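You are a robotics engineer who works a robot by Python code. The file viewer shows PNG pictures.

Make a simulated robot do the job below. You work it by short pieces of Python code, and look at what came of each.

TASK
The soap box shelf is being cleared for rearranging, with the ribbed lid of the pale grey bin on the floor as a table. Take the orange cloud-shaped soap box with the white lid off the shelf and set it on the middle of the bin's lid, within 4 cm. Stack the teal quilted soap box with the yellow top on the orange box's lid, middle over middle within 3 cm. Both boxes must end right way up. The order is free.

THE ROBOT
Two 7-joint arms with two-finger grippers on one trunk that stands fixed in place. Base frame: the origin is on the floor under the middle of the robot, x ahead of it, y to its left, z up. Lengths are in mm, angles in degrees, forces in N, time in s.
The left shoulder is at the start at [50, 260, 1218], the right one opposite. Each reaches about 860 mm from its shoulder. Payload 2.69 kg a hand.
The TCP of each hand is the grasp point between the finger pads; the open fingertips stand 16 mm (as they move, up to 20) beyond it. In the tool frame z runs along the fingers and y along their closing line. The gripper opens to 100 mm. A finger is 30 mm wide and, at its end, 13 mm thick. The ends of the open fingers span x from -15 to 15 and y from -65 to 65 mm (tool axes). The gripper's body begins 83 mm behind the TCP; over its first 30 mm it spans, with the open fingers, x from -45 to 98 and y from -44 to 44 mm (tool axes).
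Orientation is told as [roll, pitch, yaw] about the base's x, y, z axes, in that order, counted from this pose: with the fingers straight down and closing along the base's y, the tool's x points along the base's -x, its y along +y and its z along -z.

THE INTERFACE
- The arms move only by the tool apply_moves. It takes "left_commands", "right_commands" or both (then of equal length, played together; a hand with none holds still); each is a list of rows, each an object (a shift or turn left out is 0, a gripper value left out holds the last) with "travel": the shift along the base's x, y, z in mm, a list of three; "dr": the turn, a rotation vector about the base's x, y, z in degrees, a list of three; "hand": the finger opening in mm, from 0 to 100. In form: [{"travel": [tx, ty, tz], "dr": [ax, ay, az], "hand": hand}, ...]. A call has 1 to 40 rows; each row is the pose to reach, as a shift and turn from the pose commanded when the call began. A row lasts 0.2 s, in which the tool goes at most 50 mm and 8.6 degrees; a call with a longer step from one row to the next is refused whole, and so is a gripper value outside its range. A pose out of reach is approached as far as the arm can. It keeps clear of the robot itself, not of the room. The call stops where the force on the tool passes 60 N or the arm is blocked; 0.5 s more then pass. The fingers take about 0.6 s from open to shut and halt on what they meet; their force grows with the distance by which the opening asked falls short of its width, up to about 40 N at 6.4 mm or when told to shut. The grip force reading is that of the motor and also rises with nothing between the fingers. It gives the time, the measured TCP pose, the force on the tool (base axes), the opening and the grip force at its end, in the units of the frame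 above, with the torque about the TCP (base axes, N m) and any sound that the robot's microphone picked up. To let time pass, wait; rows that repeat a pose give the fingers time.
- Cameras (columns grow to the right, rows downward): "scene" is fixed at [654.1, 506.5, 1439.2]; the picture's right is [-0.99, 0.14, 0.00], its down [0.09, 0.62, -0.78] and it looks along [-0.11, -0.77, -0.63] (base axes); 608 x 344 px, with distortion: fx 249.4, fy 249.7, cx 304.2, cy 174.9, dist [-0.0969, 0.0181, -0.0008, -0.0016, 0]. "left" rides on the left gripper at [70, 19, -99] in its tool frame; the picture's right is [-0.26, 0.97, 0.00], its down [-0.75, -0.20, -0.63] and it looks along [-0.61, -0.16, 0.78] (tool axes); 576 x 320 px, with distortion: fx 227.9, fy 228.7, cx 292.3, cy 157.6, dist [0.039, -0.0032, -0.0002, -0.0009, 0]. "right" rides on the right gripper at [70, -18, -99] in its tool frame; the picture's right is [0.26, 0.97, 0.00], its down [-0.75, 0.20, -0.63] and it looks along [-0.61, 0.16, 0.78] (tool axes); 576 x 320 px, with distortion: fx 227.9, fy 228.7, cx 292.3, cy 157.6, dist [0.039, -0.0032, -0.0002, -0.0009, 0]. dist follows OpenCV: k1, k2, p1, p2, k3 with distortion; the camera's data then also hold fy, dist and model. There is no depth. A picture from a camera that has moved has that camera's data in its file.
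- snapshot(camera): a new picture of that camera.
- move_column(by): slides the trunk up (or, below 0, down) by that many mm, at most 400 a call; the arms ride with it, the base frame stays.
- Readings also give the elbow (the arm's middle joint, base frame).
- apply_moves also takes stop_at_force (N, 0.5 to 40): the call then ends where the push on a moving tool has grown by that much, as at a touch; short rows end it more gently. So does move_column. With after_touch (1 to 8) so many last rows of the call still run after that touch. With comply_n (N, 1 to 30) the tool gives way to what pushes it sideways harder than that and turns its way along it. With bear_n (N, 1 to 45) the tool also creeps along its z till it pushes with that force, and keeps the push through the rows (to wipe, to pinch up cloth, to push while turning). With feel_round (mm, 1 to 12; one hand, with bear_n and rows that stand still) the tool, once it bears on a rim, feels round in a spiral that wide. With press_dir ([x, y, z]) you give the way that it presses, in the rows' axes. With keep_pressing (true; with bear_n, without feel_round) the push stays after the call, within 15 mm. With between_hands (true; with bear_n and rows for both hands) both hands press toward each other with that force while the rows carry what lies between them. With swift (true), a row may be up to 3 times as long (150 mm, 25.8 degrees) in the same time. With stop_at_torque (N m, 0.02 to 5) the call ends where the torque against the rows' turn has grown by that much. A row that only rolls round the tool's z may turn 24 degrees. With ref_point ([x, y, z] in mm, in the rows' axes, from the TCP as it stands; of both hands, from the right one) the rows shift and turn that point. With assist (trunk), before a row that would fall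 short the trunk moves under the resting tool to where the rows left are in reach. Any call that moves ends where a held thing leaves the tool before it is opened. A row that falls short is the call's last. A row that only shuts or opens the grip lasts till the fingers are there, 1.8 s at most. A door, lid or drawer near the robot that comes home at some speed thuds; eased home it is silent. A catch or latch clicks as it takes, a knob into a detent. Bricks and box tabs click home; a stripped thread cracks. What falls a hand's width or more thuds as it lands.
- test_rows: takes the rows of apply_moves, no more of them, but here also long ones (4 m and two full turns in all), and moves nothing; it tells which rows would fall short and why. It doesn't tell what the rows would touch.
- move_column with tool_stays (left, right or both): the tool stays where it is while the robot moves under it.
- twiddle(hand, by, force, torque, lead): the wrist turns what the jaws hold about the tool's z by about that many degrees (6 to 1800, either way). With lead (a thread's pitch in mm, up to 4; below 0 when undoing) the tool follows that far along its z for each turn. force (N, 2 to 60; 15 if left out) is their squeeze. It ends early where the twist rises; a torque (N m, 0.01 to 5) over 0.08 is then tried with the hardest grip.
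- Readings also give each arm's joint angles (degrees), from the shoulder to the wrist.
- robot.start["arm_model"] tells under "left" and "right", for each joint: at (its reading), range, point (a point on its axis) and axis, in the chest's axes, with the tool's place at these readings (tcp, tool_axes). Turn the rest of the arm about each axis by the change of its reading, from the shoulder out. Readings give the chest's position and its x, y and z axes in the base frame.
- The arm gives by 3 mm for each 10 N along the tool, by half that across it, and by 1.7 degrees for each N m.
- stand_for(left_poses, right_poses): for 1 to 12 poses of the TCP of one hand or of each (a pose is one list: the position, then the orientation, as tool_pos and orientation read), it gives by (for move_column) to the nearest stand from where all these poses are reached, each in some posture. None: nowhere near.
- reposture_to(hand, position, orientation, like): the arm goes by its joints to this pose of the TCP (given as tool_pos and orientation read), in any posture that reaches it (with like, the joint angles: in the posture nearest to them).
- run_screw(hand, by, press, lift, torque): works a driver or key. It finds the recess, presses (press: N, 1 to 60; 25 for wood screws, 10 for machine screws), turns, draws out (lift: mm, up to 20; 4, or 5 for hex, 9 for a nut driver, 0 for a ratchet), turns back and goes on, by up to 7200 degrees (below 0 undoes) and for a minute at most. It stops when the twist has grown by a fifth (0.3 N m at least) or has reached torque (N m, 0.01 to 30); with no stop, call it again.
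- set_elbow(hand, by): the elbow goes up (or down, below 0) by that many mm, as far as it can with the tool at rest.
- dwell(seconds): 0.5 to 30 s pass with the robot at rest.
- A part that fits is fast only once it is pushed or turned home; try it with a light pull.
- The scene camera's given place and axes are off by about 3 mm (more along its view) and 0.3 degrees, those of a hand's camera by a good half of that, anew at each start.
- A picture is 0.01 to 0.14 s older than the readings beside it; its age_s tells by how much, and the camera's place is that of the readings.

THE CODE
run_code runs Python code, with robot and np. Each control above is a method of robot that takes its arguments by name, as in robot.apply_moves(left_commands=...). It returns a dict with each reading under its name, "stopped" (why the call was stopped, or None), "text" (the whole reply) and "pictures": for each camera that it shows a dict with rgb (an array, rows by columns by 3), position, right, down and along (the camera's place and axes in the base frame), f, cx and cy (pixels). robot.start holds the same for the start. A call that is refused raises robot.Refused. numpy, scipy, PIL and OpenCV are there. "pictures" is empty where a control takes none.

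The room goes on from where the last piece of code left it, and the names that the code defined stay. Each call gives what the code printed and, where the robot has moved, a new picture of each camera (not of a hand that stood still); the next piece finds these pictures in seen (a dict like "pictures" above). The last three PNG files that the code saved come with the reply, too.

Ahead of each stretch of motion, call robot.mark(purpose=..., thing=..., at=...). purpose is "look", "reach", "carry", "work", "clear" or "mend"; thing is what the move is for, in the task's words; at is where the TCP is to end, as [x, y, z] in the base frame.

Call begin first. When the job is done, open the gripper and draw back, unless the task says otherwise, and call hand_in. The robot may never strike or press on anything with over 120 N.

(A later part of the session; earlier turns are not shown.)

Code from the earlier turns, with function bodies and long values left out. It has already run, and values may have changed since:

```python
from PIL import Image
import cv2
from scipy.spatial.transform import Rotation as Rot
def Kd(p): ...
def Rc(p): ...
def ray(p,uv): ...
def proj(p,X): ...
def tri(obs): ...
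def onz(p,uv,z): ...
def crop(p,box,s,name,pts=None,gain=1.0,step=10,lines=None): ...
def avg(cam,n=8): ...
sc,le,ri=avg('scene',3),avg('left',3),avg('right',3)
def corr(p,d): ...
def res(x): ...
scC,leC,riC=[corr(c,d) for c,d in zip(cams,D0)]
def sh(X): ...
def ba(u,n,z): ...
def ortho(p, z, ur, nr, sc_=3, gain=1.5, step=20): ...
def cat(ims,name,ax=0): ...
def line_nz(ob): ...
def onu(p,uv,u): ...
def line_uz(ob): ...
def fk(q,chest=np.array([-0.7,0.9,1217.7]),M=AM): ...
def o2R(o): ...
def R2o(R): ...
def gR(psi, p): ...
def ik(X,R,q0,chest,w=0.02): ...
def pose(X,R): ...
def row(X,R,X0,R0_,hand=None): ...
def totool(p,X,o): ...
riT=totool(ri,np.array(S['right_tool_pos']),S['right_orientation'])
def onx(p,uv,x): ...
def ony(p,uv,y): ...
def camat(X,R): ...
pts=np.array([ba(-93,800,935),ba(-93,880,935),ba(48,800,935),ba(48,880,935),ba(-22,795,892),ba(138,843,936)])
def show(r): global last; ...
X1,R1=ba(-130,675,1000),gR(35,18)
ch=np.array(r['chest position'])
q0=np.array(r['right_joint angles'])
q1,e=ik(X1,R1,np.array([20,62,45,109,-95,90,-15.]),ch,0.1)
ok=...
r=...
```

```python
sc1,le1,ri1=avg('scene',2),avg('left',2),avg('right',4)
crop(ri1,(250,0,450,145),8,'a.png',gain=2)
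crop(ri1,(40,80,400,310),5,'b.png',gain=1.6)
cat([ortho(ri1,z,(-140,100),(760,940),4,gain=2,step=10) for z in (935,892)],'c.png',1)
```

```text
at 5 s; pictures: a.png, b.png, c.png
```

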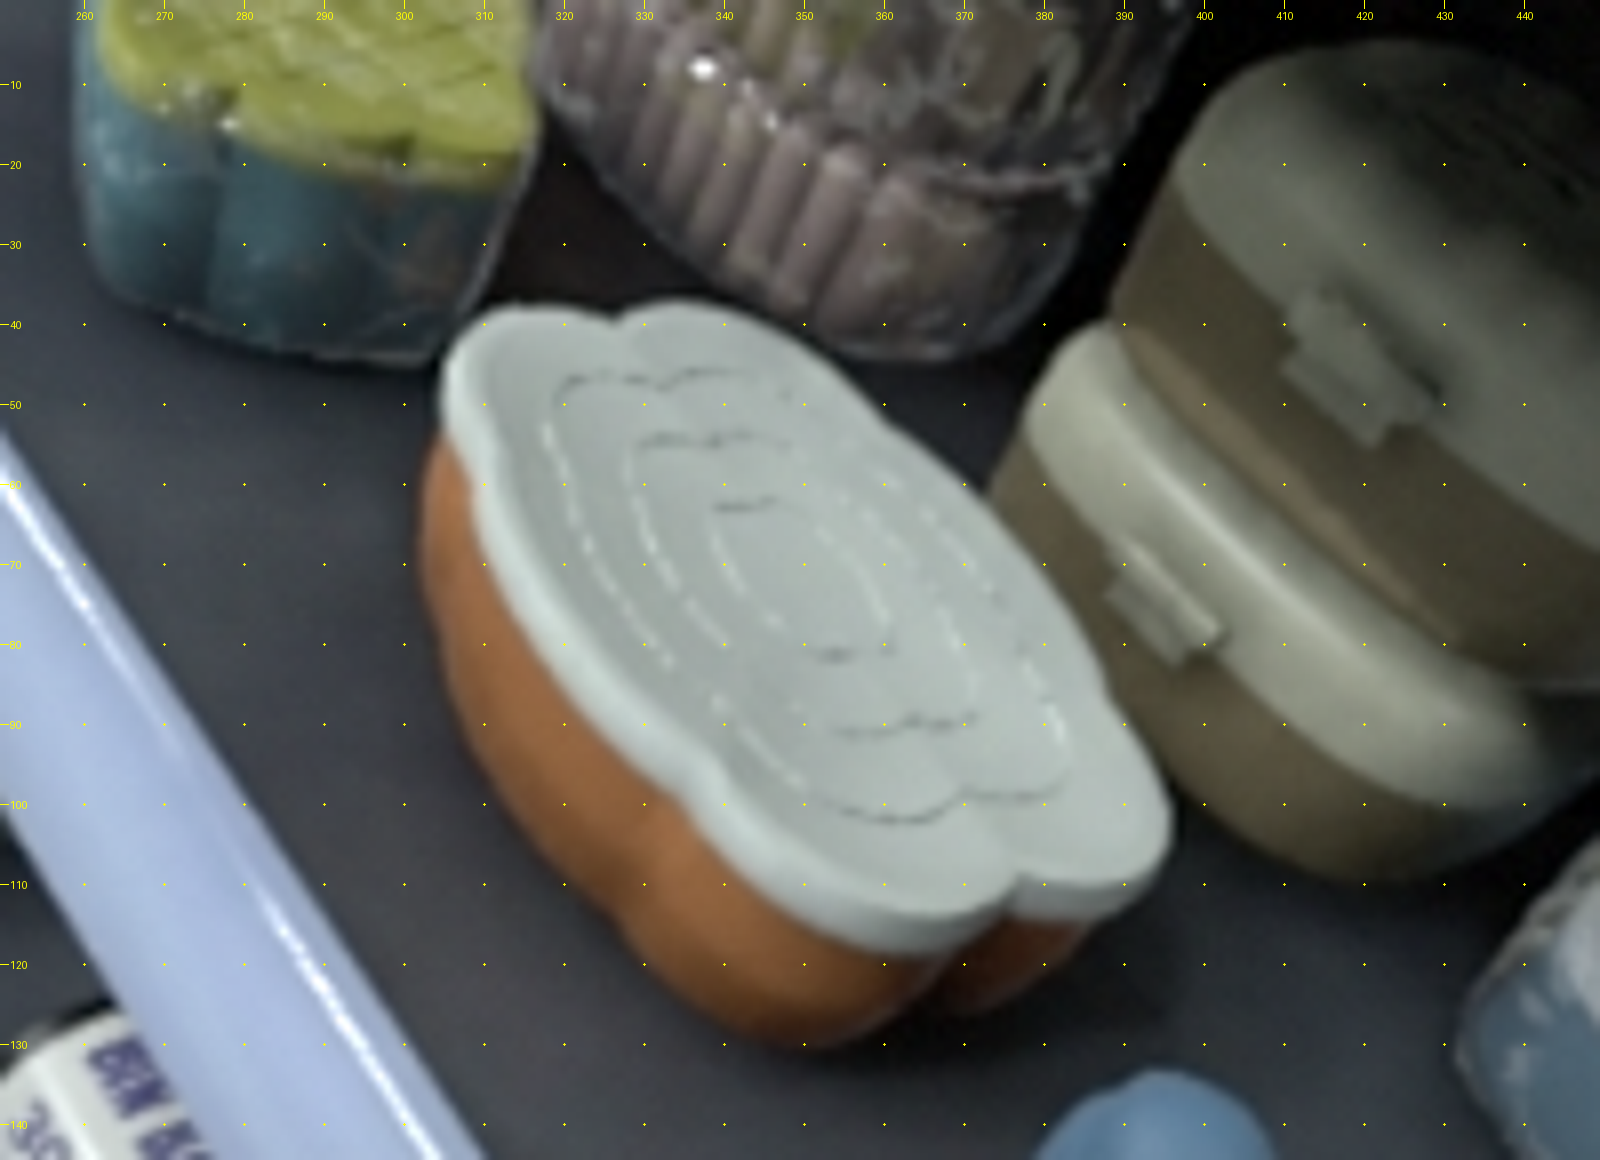

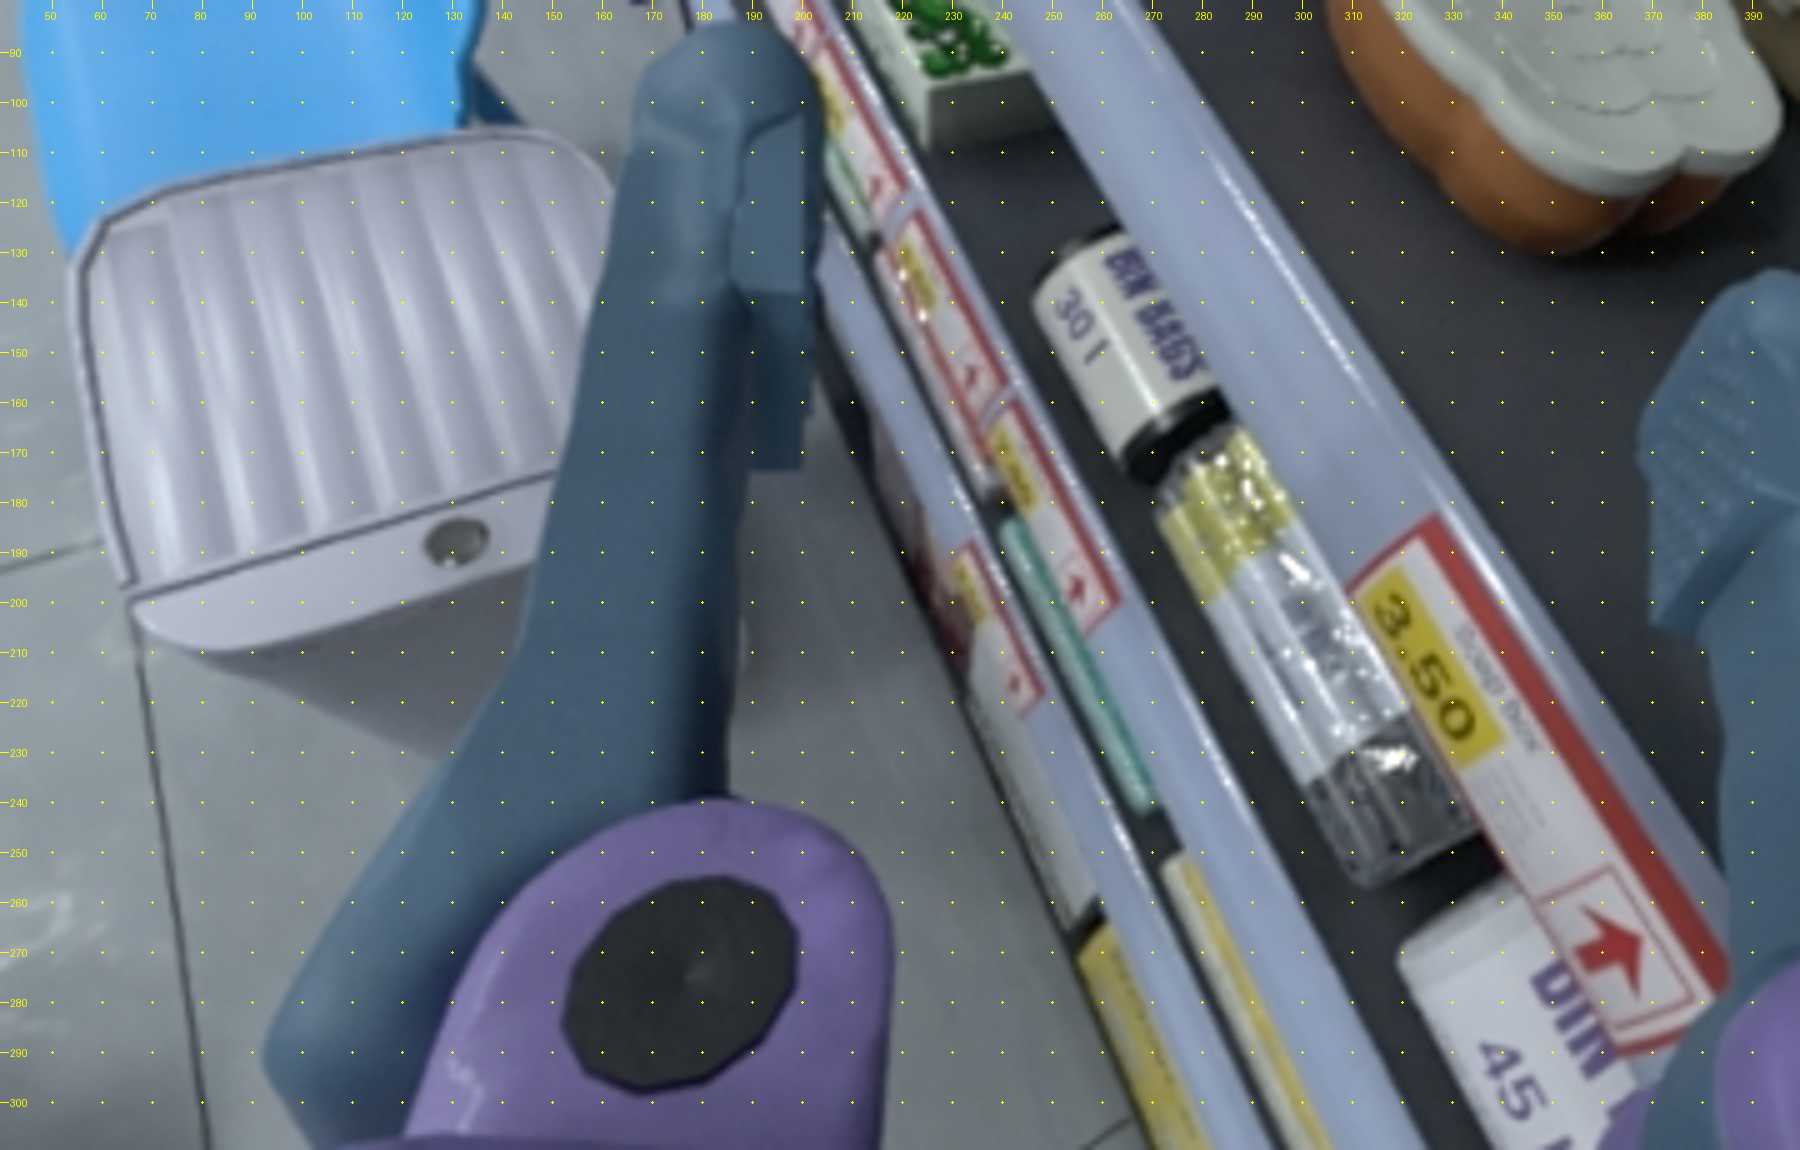

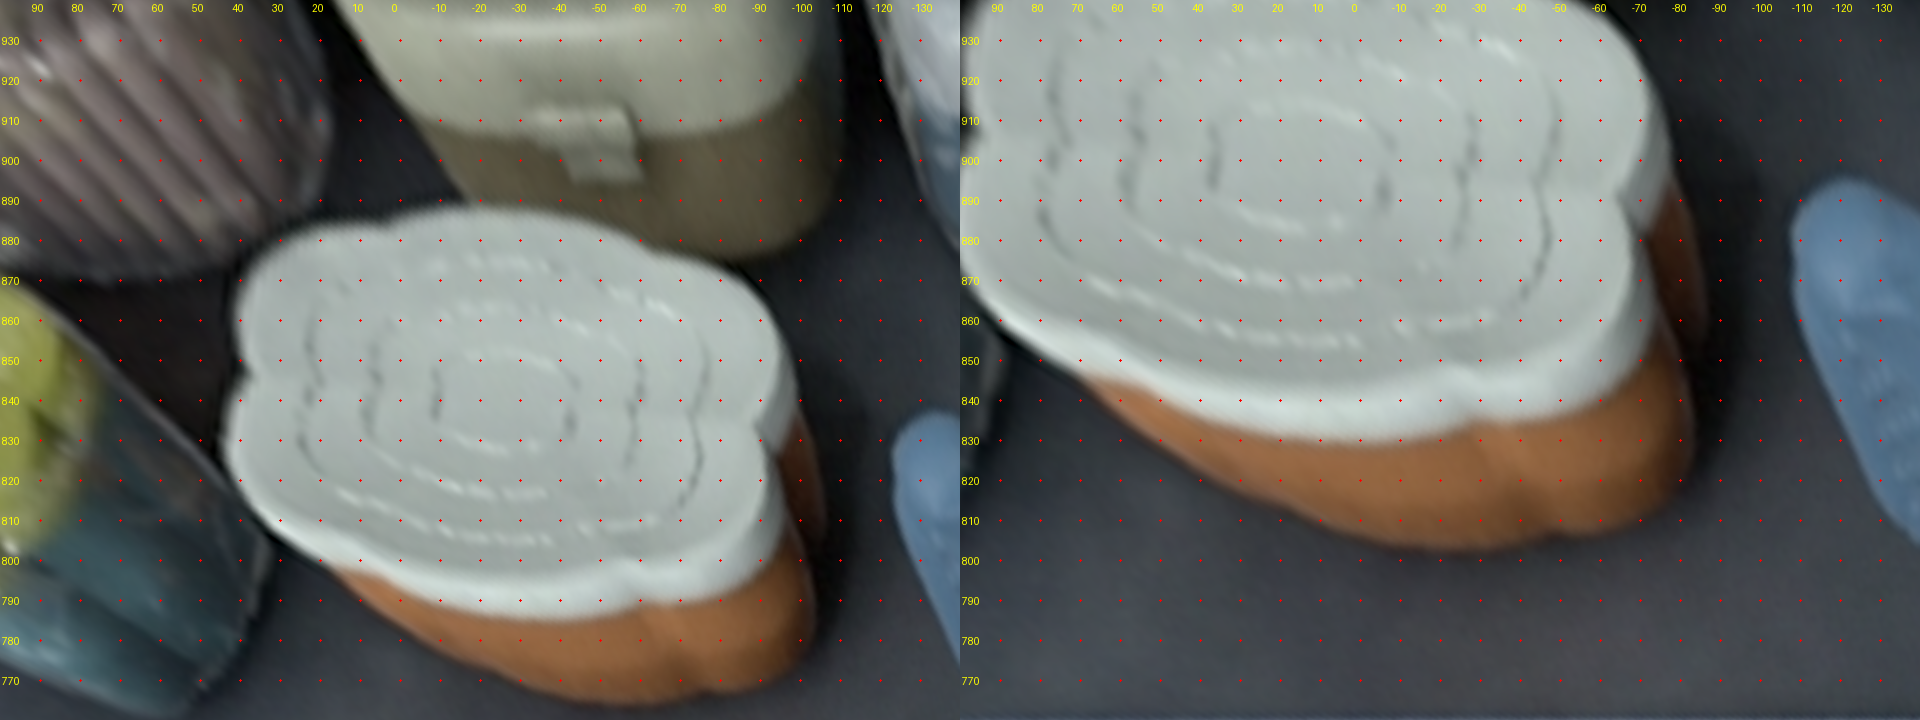

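```python
from scipy.interpolate import PchipInterpolator
cmd={'X':X1.copy(),'R':R1.copy(),'p':np.array([-130,675,1000,35,18.])}
def plan(W,step=30,astep=6,hand=None,ease=True):
    # W: waypoints (u,n,z,psi,pitch); a smooth path through them from the commanded pose
    P=np.array([cmd['p']]+[list(w) for w in W],float)
    d=np.maximum(np.linalg.norm(np.diff(P[:,:3],axis=0),axis=1)/step,np.linalg.norm(np.diff(P[:,3:],axis=0),axis=1)/astep)
    s=np.r_[0,np.cumsum(d)];f=PchipInterpolator(s,P)
    n=max(2,int(np.ceil(s[-1]*(1.25 if ease else 1))));t=np.linspace(0,1,n+1)[1:]
    if ease: t=0.5*t+0.5*(3*t**2-2*t**3)
    Q=f(t*s[-1])
    return [row(ba(*p[:3]),gR(*p[3:]),cmd['X'],cmd['R'],hand) for p in Q],Q
def setcmd(p): cmd.update(p=np.array(p,float),X=ba(*p[:3]),R=gR(*p[3:]))
def sim(Q):
    q=np.array(last['right_joint angles']);ch=np.array(last['chest position'])
    for p in Q:
        q,e=ik(ba(*p[:3]),gR(*p[3:]),q,ch,0.1);pp=fk(q,ch)[2];print(p,q,round(e,1),'w',sh(pp[5]),'e',sh(pp[3]))
Xpre=(-122,830,928,8,25)
robot.mark(purpose='reach',thing='orange cloud-shaped soap box',at=[float(v) for v in ba(*Xpre[:3])])
r=robot.set_elbow(hand='right',by=-140);show(r);print(r['text'][:300])
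rows,Q=plan([(-138,755,945,20,22),Xpre],step=22)
sim(Q)
print(robot.test_rows(right_commands=rows+[row(ba(-57,837,922),gR(6,25),cmd['X'],cmd['R'])])['text'])
```

```text
stopped None | tcp [ 386.1 -569.3 1000.9] shelf [-130.7  675.3 1000.9] psi 34.8 pitch 17.8 roll -0.1
  F [0.0, -0.6, -0.3] T [-0.01, 0.03, -0.01] grip 99.8 0.2 q [85.2, 123.9, -75.1, 115.8, -49.4, 31.6, -34.7] elbow [-468.9  301.5 1012.9] chest [-0.2, -0.7, 994.3]
clock: 7.2
left_tool_pos: [444.0, -29.7, 896.7]
left_orientation: [0.0, 0.1, 0.0]
left_ft_force: [-0.5, 0.3, -0.1]
left_ft_torque: [0.03, -0.02, 0.01]
left_grip_width: 99.7
left_grip_force: 0.0
left_joint angles: [101.5, 7.2, -85.3, 86.7, 101.1, -96.7, 80.6]
left_elbow: [375.1, 279.2, 1060.4]
right_
[-132.4  683.5  991.6   33.3   18.5] [ 86.8 122.3 -77.3 113.2 -48.   33.6 -38.3] 0.0 w [-295.   576.9 1056.7] e [-466.9  310.8 1007.5]
[-134.9  695.6  980.8   30.9   19.1] [ 89.3 119.9 -80.3 109.1 -45.5  36.9 -43.6] 0.1 w [-301.1  596.2 1048. ] e [-463.1  323.8  999.4]
[-136.7  710.6  969.    28.    19.9] [ 91.6 116.8 -83.2 103.7 -42.6  40.8 -49.4] 0.1 w [-306.9  620.1 1038.8] e [-457.1  340.6  992.9]
[-137.7  727.9  957.6   24.8   20.7] [ 93.4 113.1 -85.8  97.4 -39.6  45.3 -55.3] 0.1 w [-311.7  647.5 1030.3] e [-448.4  360.4  989.1]
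[-138.   746.7  948.2   21.4   21.6] [ 94.6 108.8 -87.8  90.1 -36.7  50.3 -60.8] 0.1 w [-315.3  677.  1023.8] e [-437.   382.5  988. ]
[-137.5  766.1  941.3   18.1   22.5] [ 95.2 104.  -89.2  82.  -34.3  55.6 -65.7] 0.1 w [-317.5  707.2 1019.7] e [-422.4  405.8  989.1]
[-134.5  785.4  935.6   14.9   23.3] [ 95.3  98.9 -90.1  73.7 -32.2  60.9 -70. ] 0.1 w [-316.4  736.8 1016.6] e [-404.6  429.6  991.4]
[-130.2  803.4  931.4   12.1   24. ] [ 95.   93.6 -90.6  65.2 -30.6  66.  -73.8] 0.1 w [-313.3  764.1 1014.8] e [-384.2  452.1  994. ]
[-125.6  818.7  929.     9.7   24.6] [ 94.8  88.6 -90.8  57.  -29.6  70.7 -76.8] 0.1 w [-309.4  787.1 1014.3] e [-363.2  471.6  996.3]
[-122.  830.  928.    8.   25.] [ 94.6  84.5 -90.9  50.2 -29.   74.7 -79.1] 0.1 w [-306.   804.1 1014.6] e [-344.6  486.2  998.1]
every row is in reach
at 7 s; pictures: scene
```

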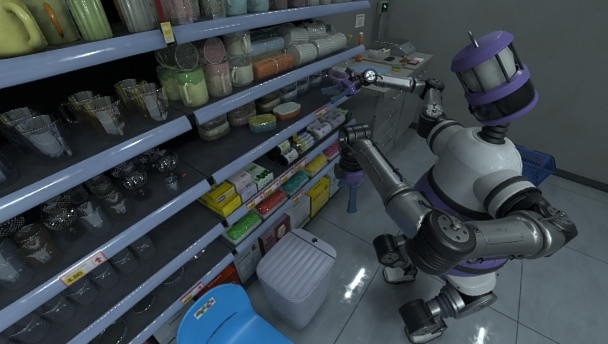

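```python
def go(W,step=30,astep=6,hand=None,ease=True,**kw):
    rows,Q=plan(W,step,astep,hand,ease)
    r=robot.apply_moves(right_commands=rows,**kw);setcmd(Q[-1]);show(r)
    if r['stopped']: print(r['text'])
    return r
r=go([(-138,740,944,22,22),Xpre],step=24)
ri2=avg('right',3)
crop(ri2,(130,0,450,240),5,'a.png',gain=2)
ortho(ri2,935,(-160,80),(750,930),5,gain=2,step=10).save('b.png')
```

```text
stopped None | tcp [ 502.  -672.5  927. ] shelf [-122.   830.3  927. ] psi 8.0 pitch 24.8 roll 0.0
  F [0.3, 0.7, 0.2] T [0.02, 0.0, 0.0] grip 99.8 0.1 q [93.6, 84.4, -89.8, 49.8, -29.0, 74.9, -79.2] elbow [-343.6  487.1  995.9] chest [-0.1, -0.5, 994.2]
at 10 s; pictures: scene, right, a.png, b.png
```

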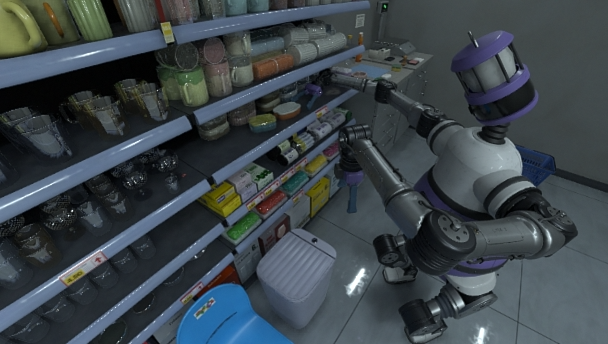

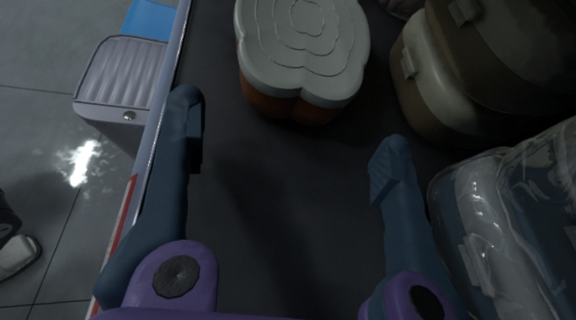

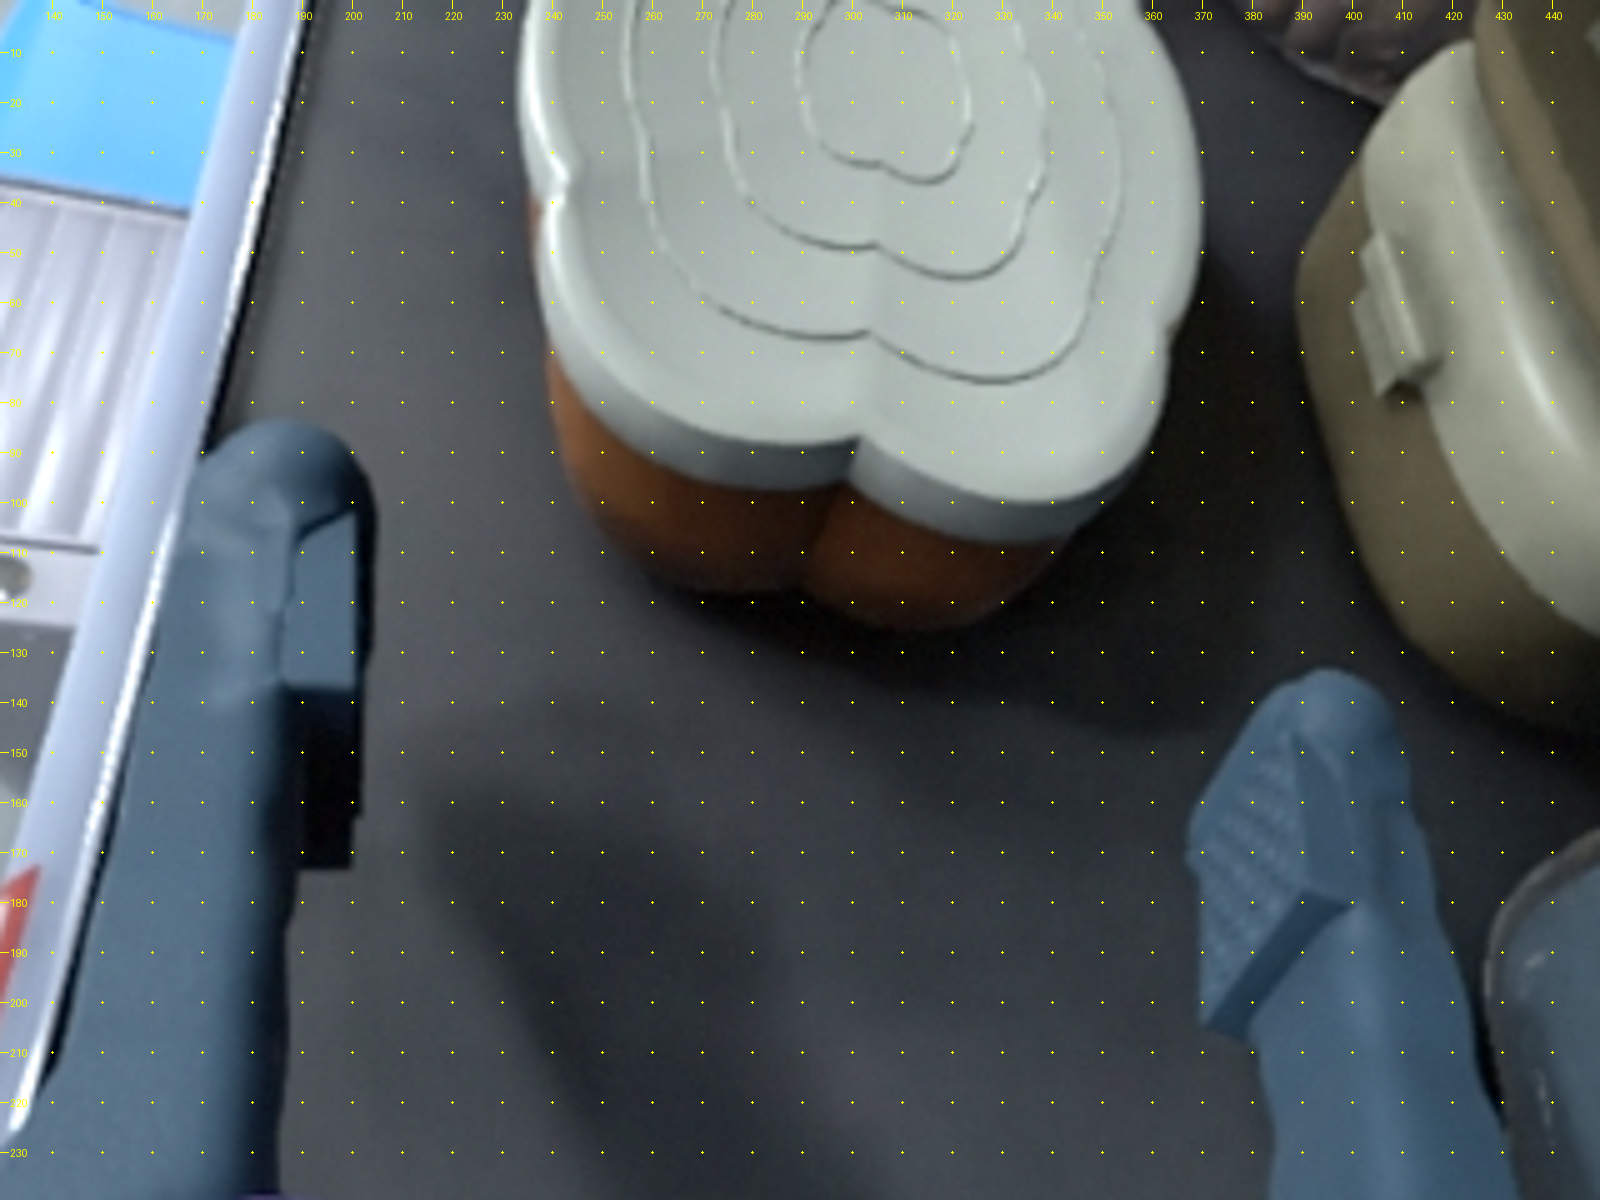

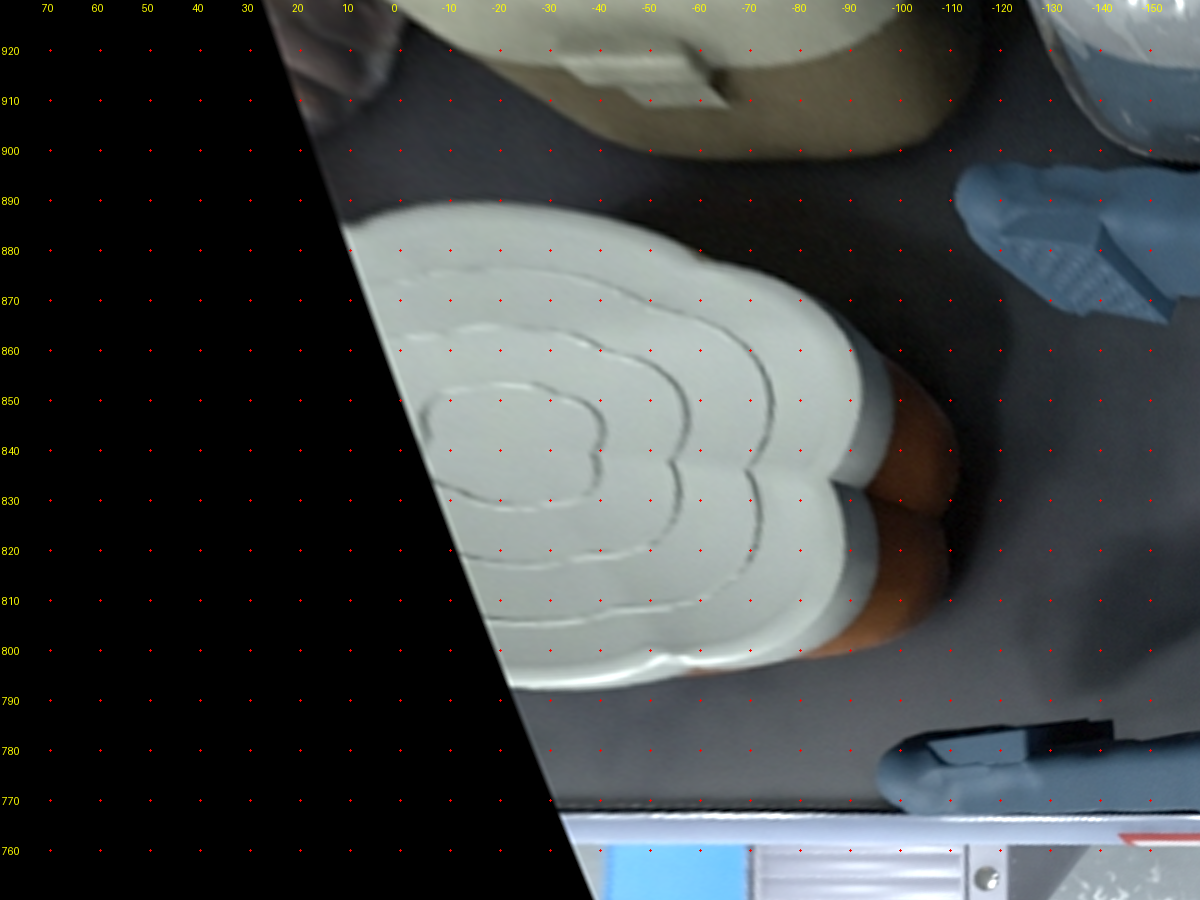

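```python
for a,b in [((376.3,108.5),(301.7,86.5)),((369.7,98.3),(303.5,66)),((349.5,72),(305.5,17.5)),((388.3,87),(362.5,65))]:
    X,e=tri([(ri1,a),(ri2,b)]);print(sh(X),e)
G=(-53,837.6,923,6.2,25)
robot.mark(purpose='reach',thing='orange cloud-shaped soap box',at=[float(v) for v in ba(*G[:3])])
r=go([G],step=14)
ri3=avg('right',2)
crop(ri3,(130,0,450,240),5,'a.png',gain=2)
ortho(ri3,935,(-160,80),(750,930),5,gain=2,step=10).save('b.png')
```

```text
[-86.8 833.8 935.1] [[0.1, -0.8], [-0.6, 1.4]]
[-71.9 835.3 936.2] [[0.1, -0.8], [-0.6, 1.4]]
[-26.5 839.1 936. ] [[0.2, -0.6], [-0.5, 1.1]]
[-64.1 874.8 937.5] [[0.3, -0.9], [-1.1, 1.7]]
stopped None | tcp [ 557.1 -628.9  920.7] shelf [-52.2 838.5 920.7] psi 6.0 pitch 24.9 roll -0.1
  F [0.2, -0.1, 0.7] T [0.01, 0.0, 0.01] grip 99.8 0.0 q [91.6, 77.8, -89.0, 49.8, -28.8, 70.4, -77.8] elbow [-311.9  505.2  995.7] chest [-0.1, -0.5, 994.2]
at 12 s; pictures: scene, right, a.png, b.png
```

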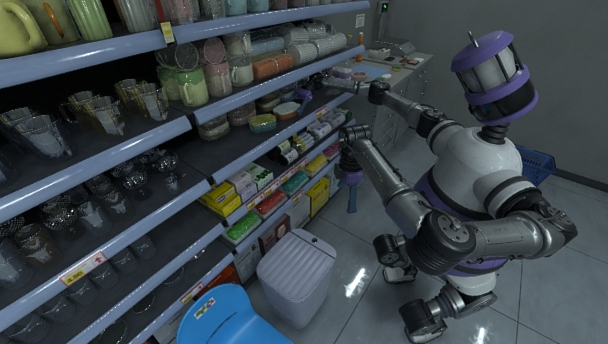

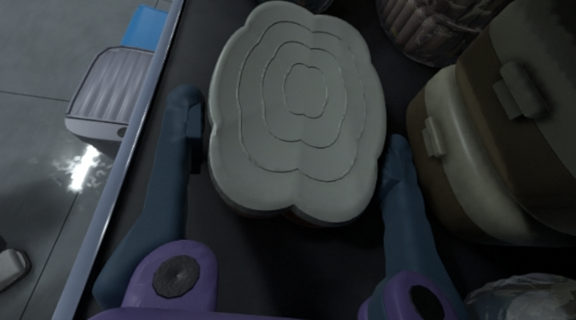

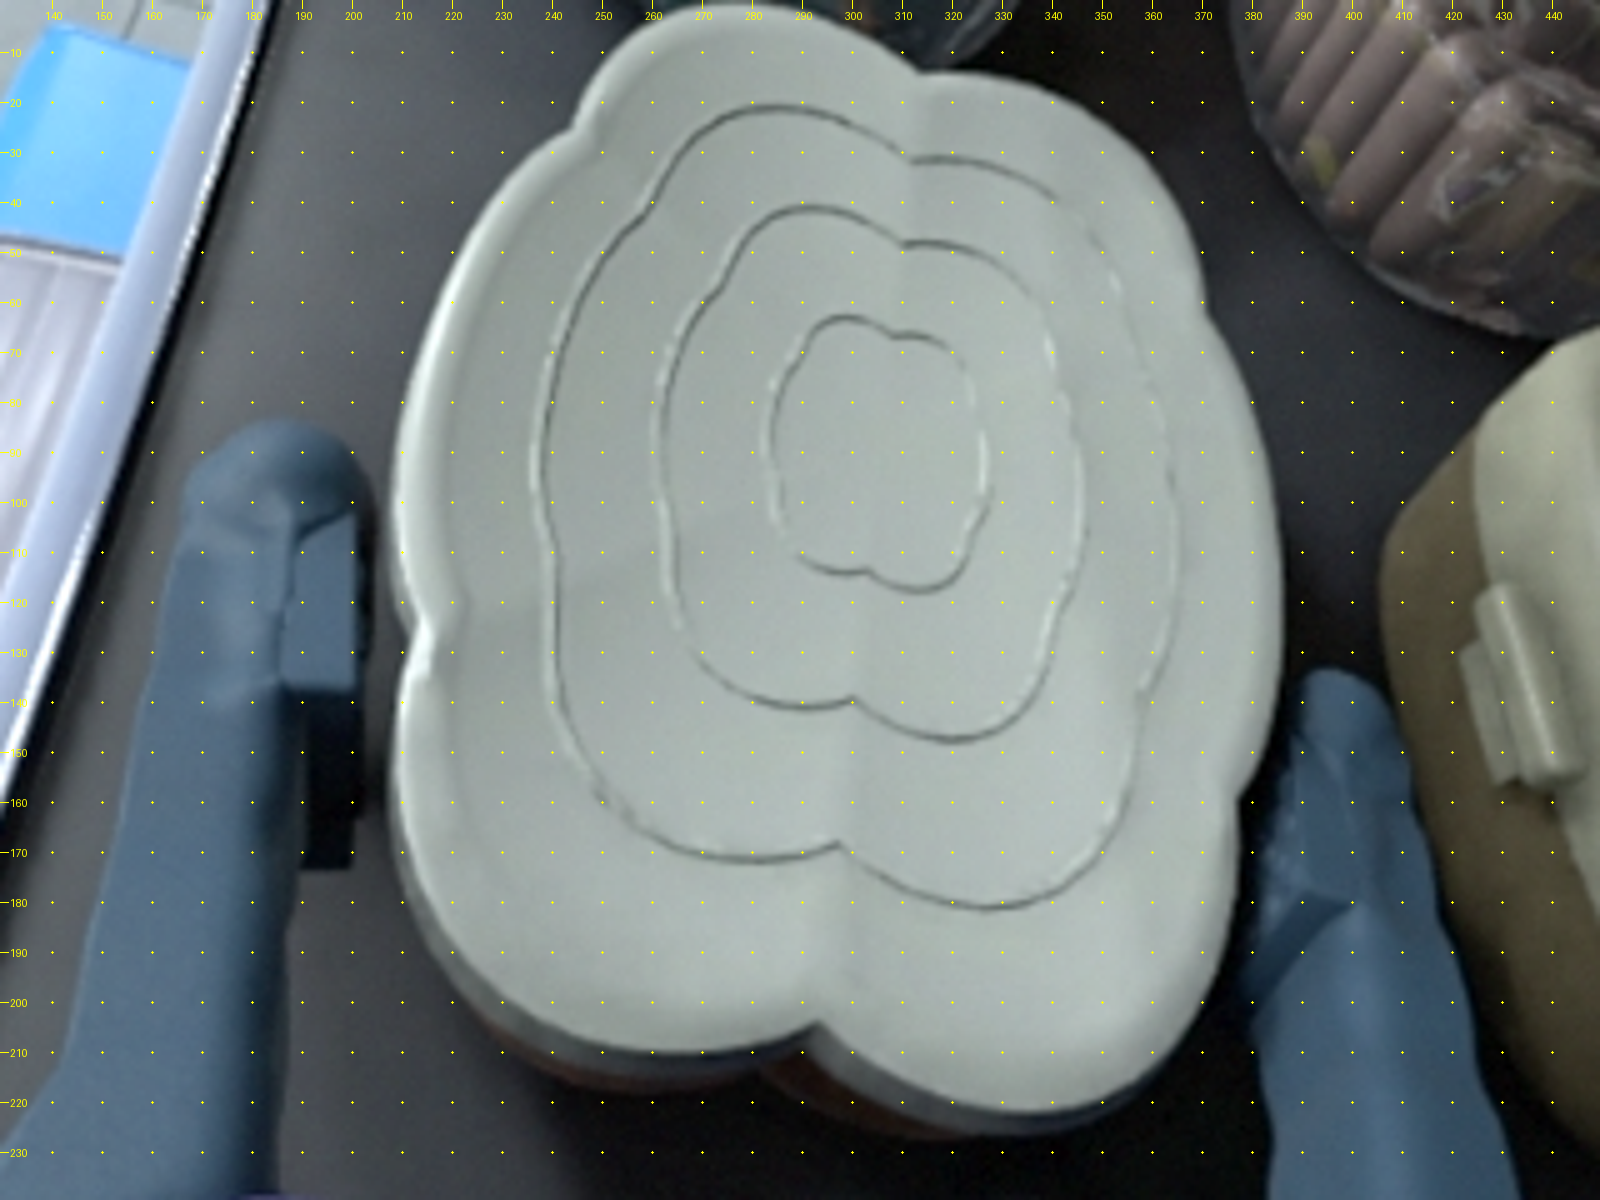

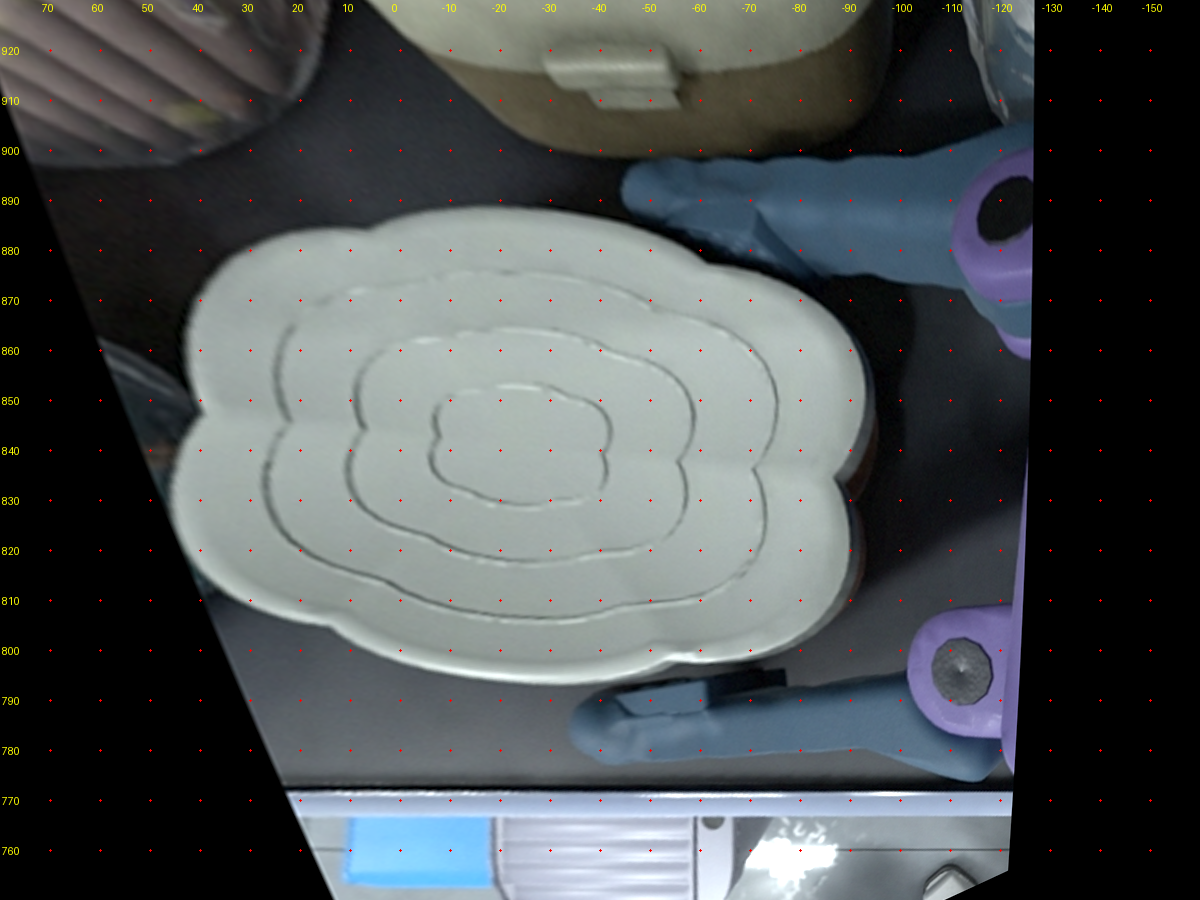

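```python
r=robot.apply_moves(right_commands=[{'hand':70}]);show(r)
ri4=avg('right',2)
ortho(ri4,935,(-160,80),(750,930),5,gain=2,step=10).save('b.png')
```

```text
stopped None | tcp [ 555.2 -629.5  921.6] shelf [-54.  837.6 921.6] psi 6.0 pitch 24.9 roll -0.1
  F [0.1, -0.3, -0.3] T [0.03, -0.01, -0.02] grip 92.6 39.7 q [91.6, 77.8, -89.0, 49.5, -28.8, 70.6, -78.0] elbow [-311.9  505.2  995.7] chest [-0.2, -0.5, 994.2]
at 12 s; pictures: scene, right, b.png
```

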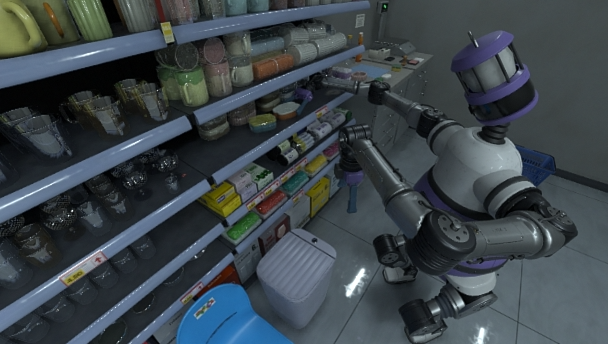

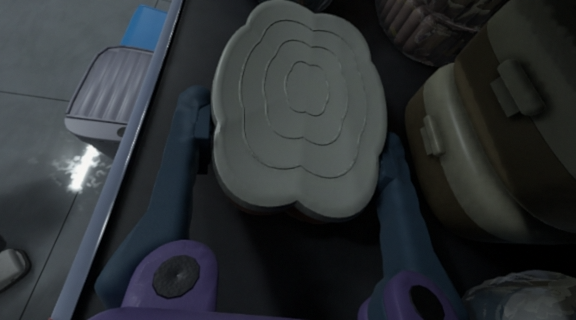

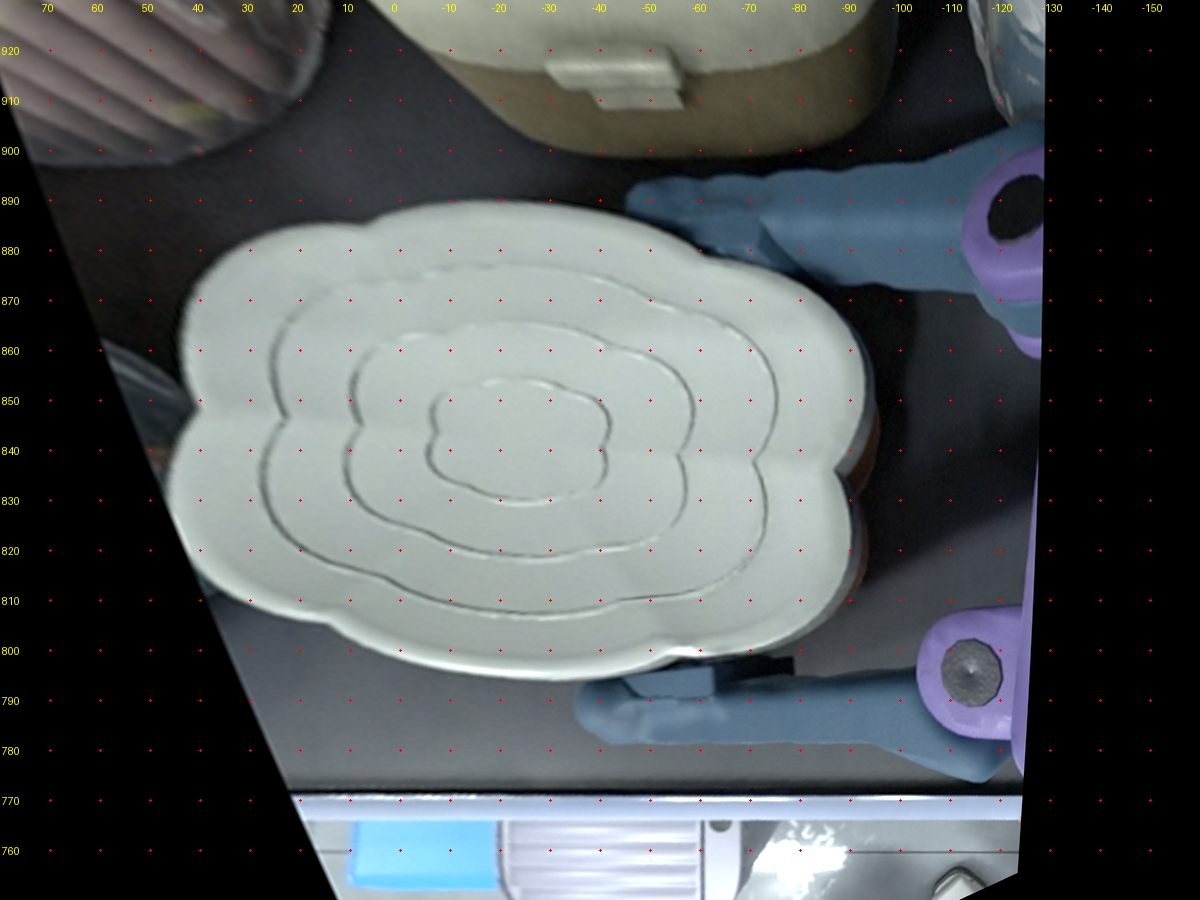

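```python
psiB=20
OFF=31.0
B=np.array([357-OFF*np.cos(np.radians(psiB)),506-OFF*np.sin(np.radians(psiB)),412+30])
robot.mark(purpose='carry',thing='orange cloud-shaped soap box',at=[float(v) for v in ba(*B)])
r=go([(-53,835,937,6.2,25),(-53,820,945,6.2,25)],step=10)
ri5=avg('right',2);sc5=avg('scene',2)
print(cv2.phaseCorrelate(ri4['rgb'][30:200,230:360].mean(2),ri5['rgb'][30:200,230:360].mean(2)))
cat([Image.fromarray(np.clip(p['rgb']*2,0,255).astype(np.uint8)).crop((130,0,450,260)).resize((960,780),Image.BICUBIC) for p in (ri4,ri5)],'a.png',1)
crop(sc5,(240,50,400,150),9,'b.png',gain=1.6)
```

```text
stopped None | tcp [ 542.4 -615.7  944.7] shelf [-53.3 818.8 944.7] psi 6.0 pitch 24.9 roll -0.0
  F [0.0, 1.0, -0.4] T [0.0, 0.04, 0.02] grip 92.6 40.2 q [94.5, 81.8, -87.9, 57.6, -32.7, 68.9, -72.4] elbow [-331.7  496.9  999.9] chest [-0.3, -0.5, 994.2]
((0.5655962252989895, 0.013193897009330158), 0.9517131696757841)
at 14 s; pictures: scene, right, a.png, b.png
```

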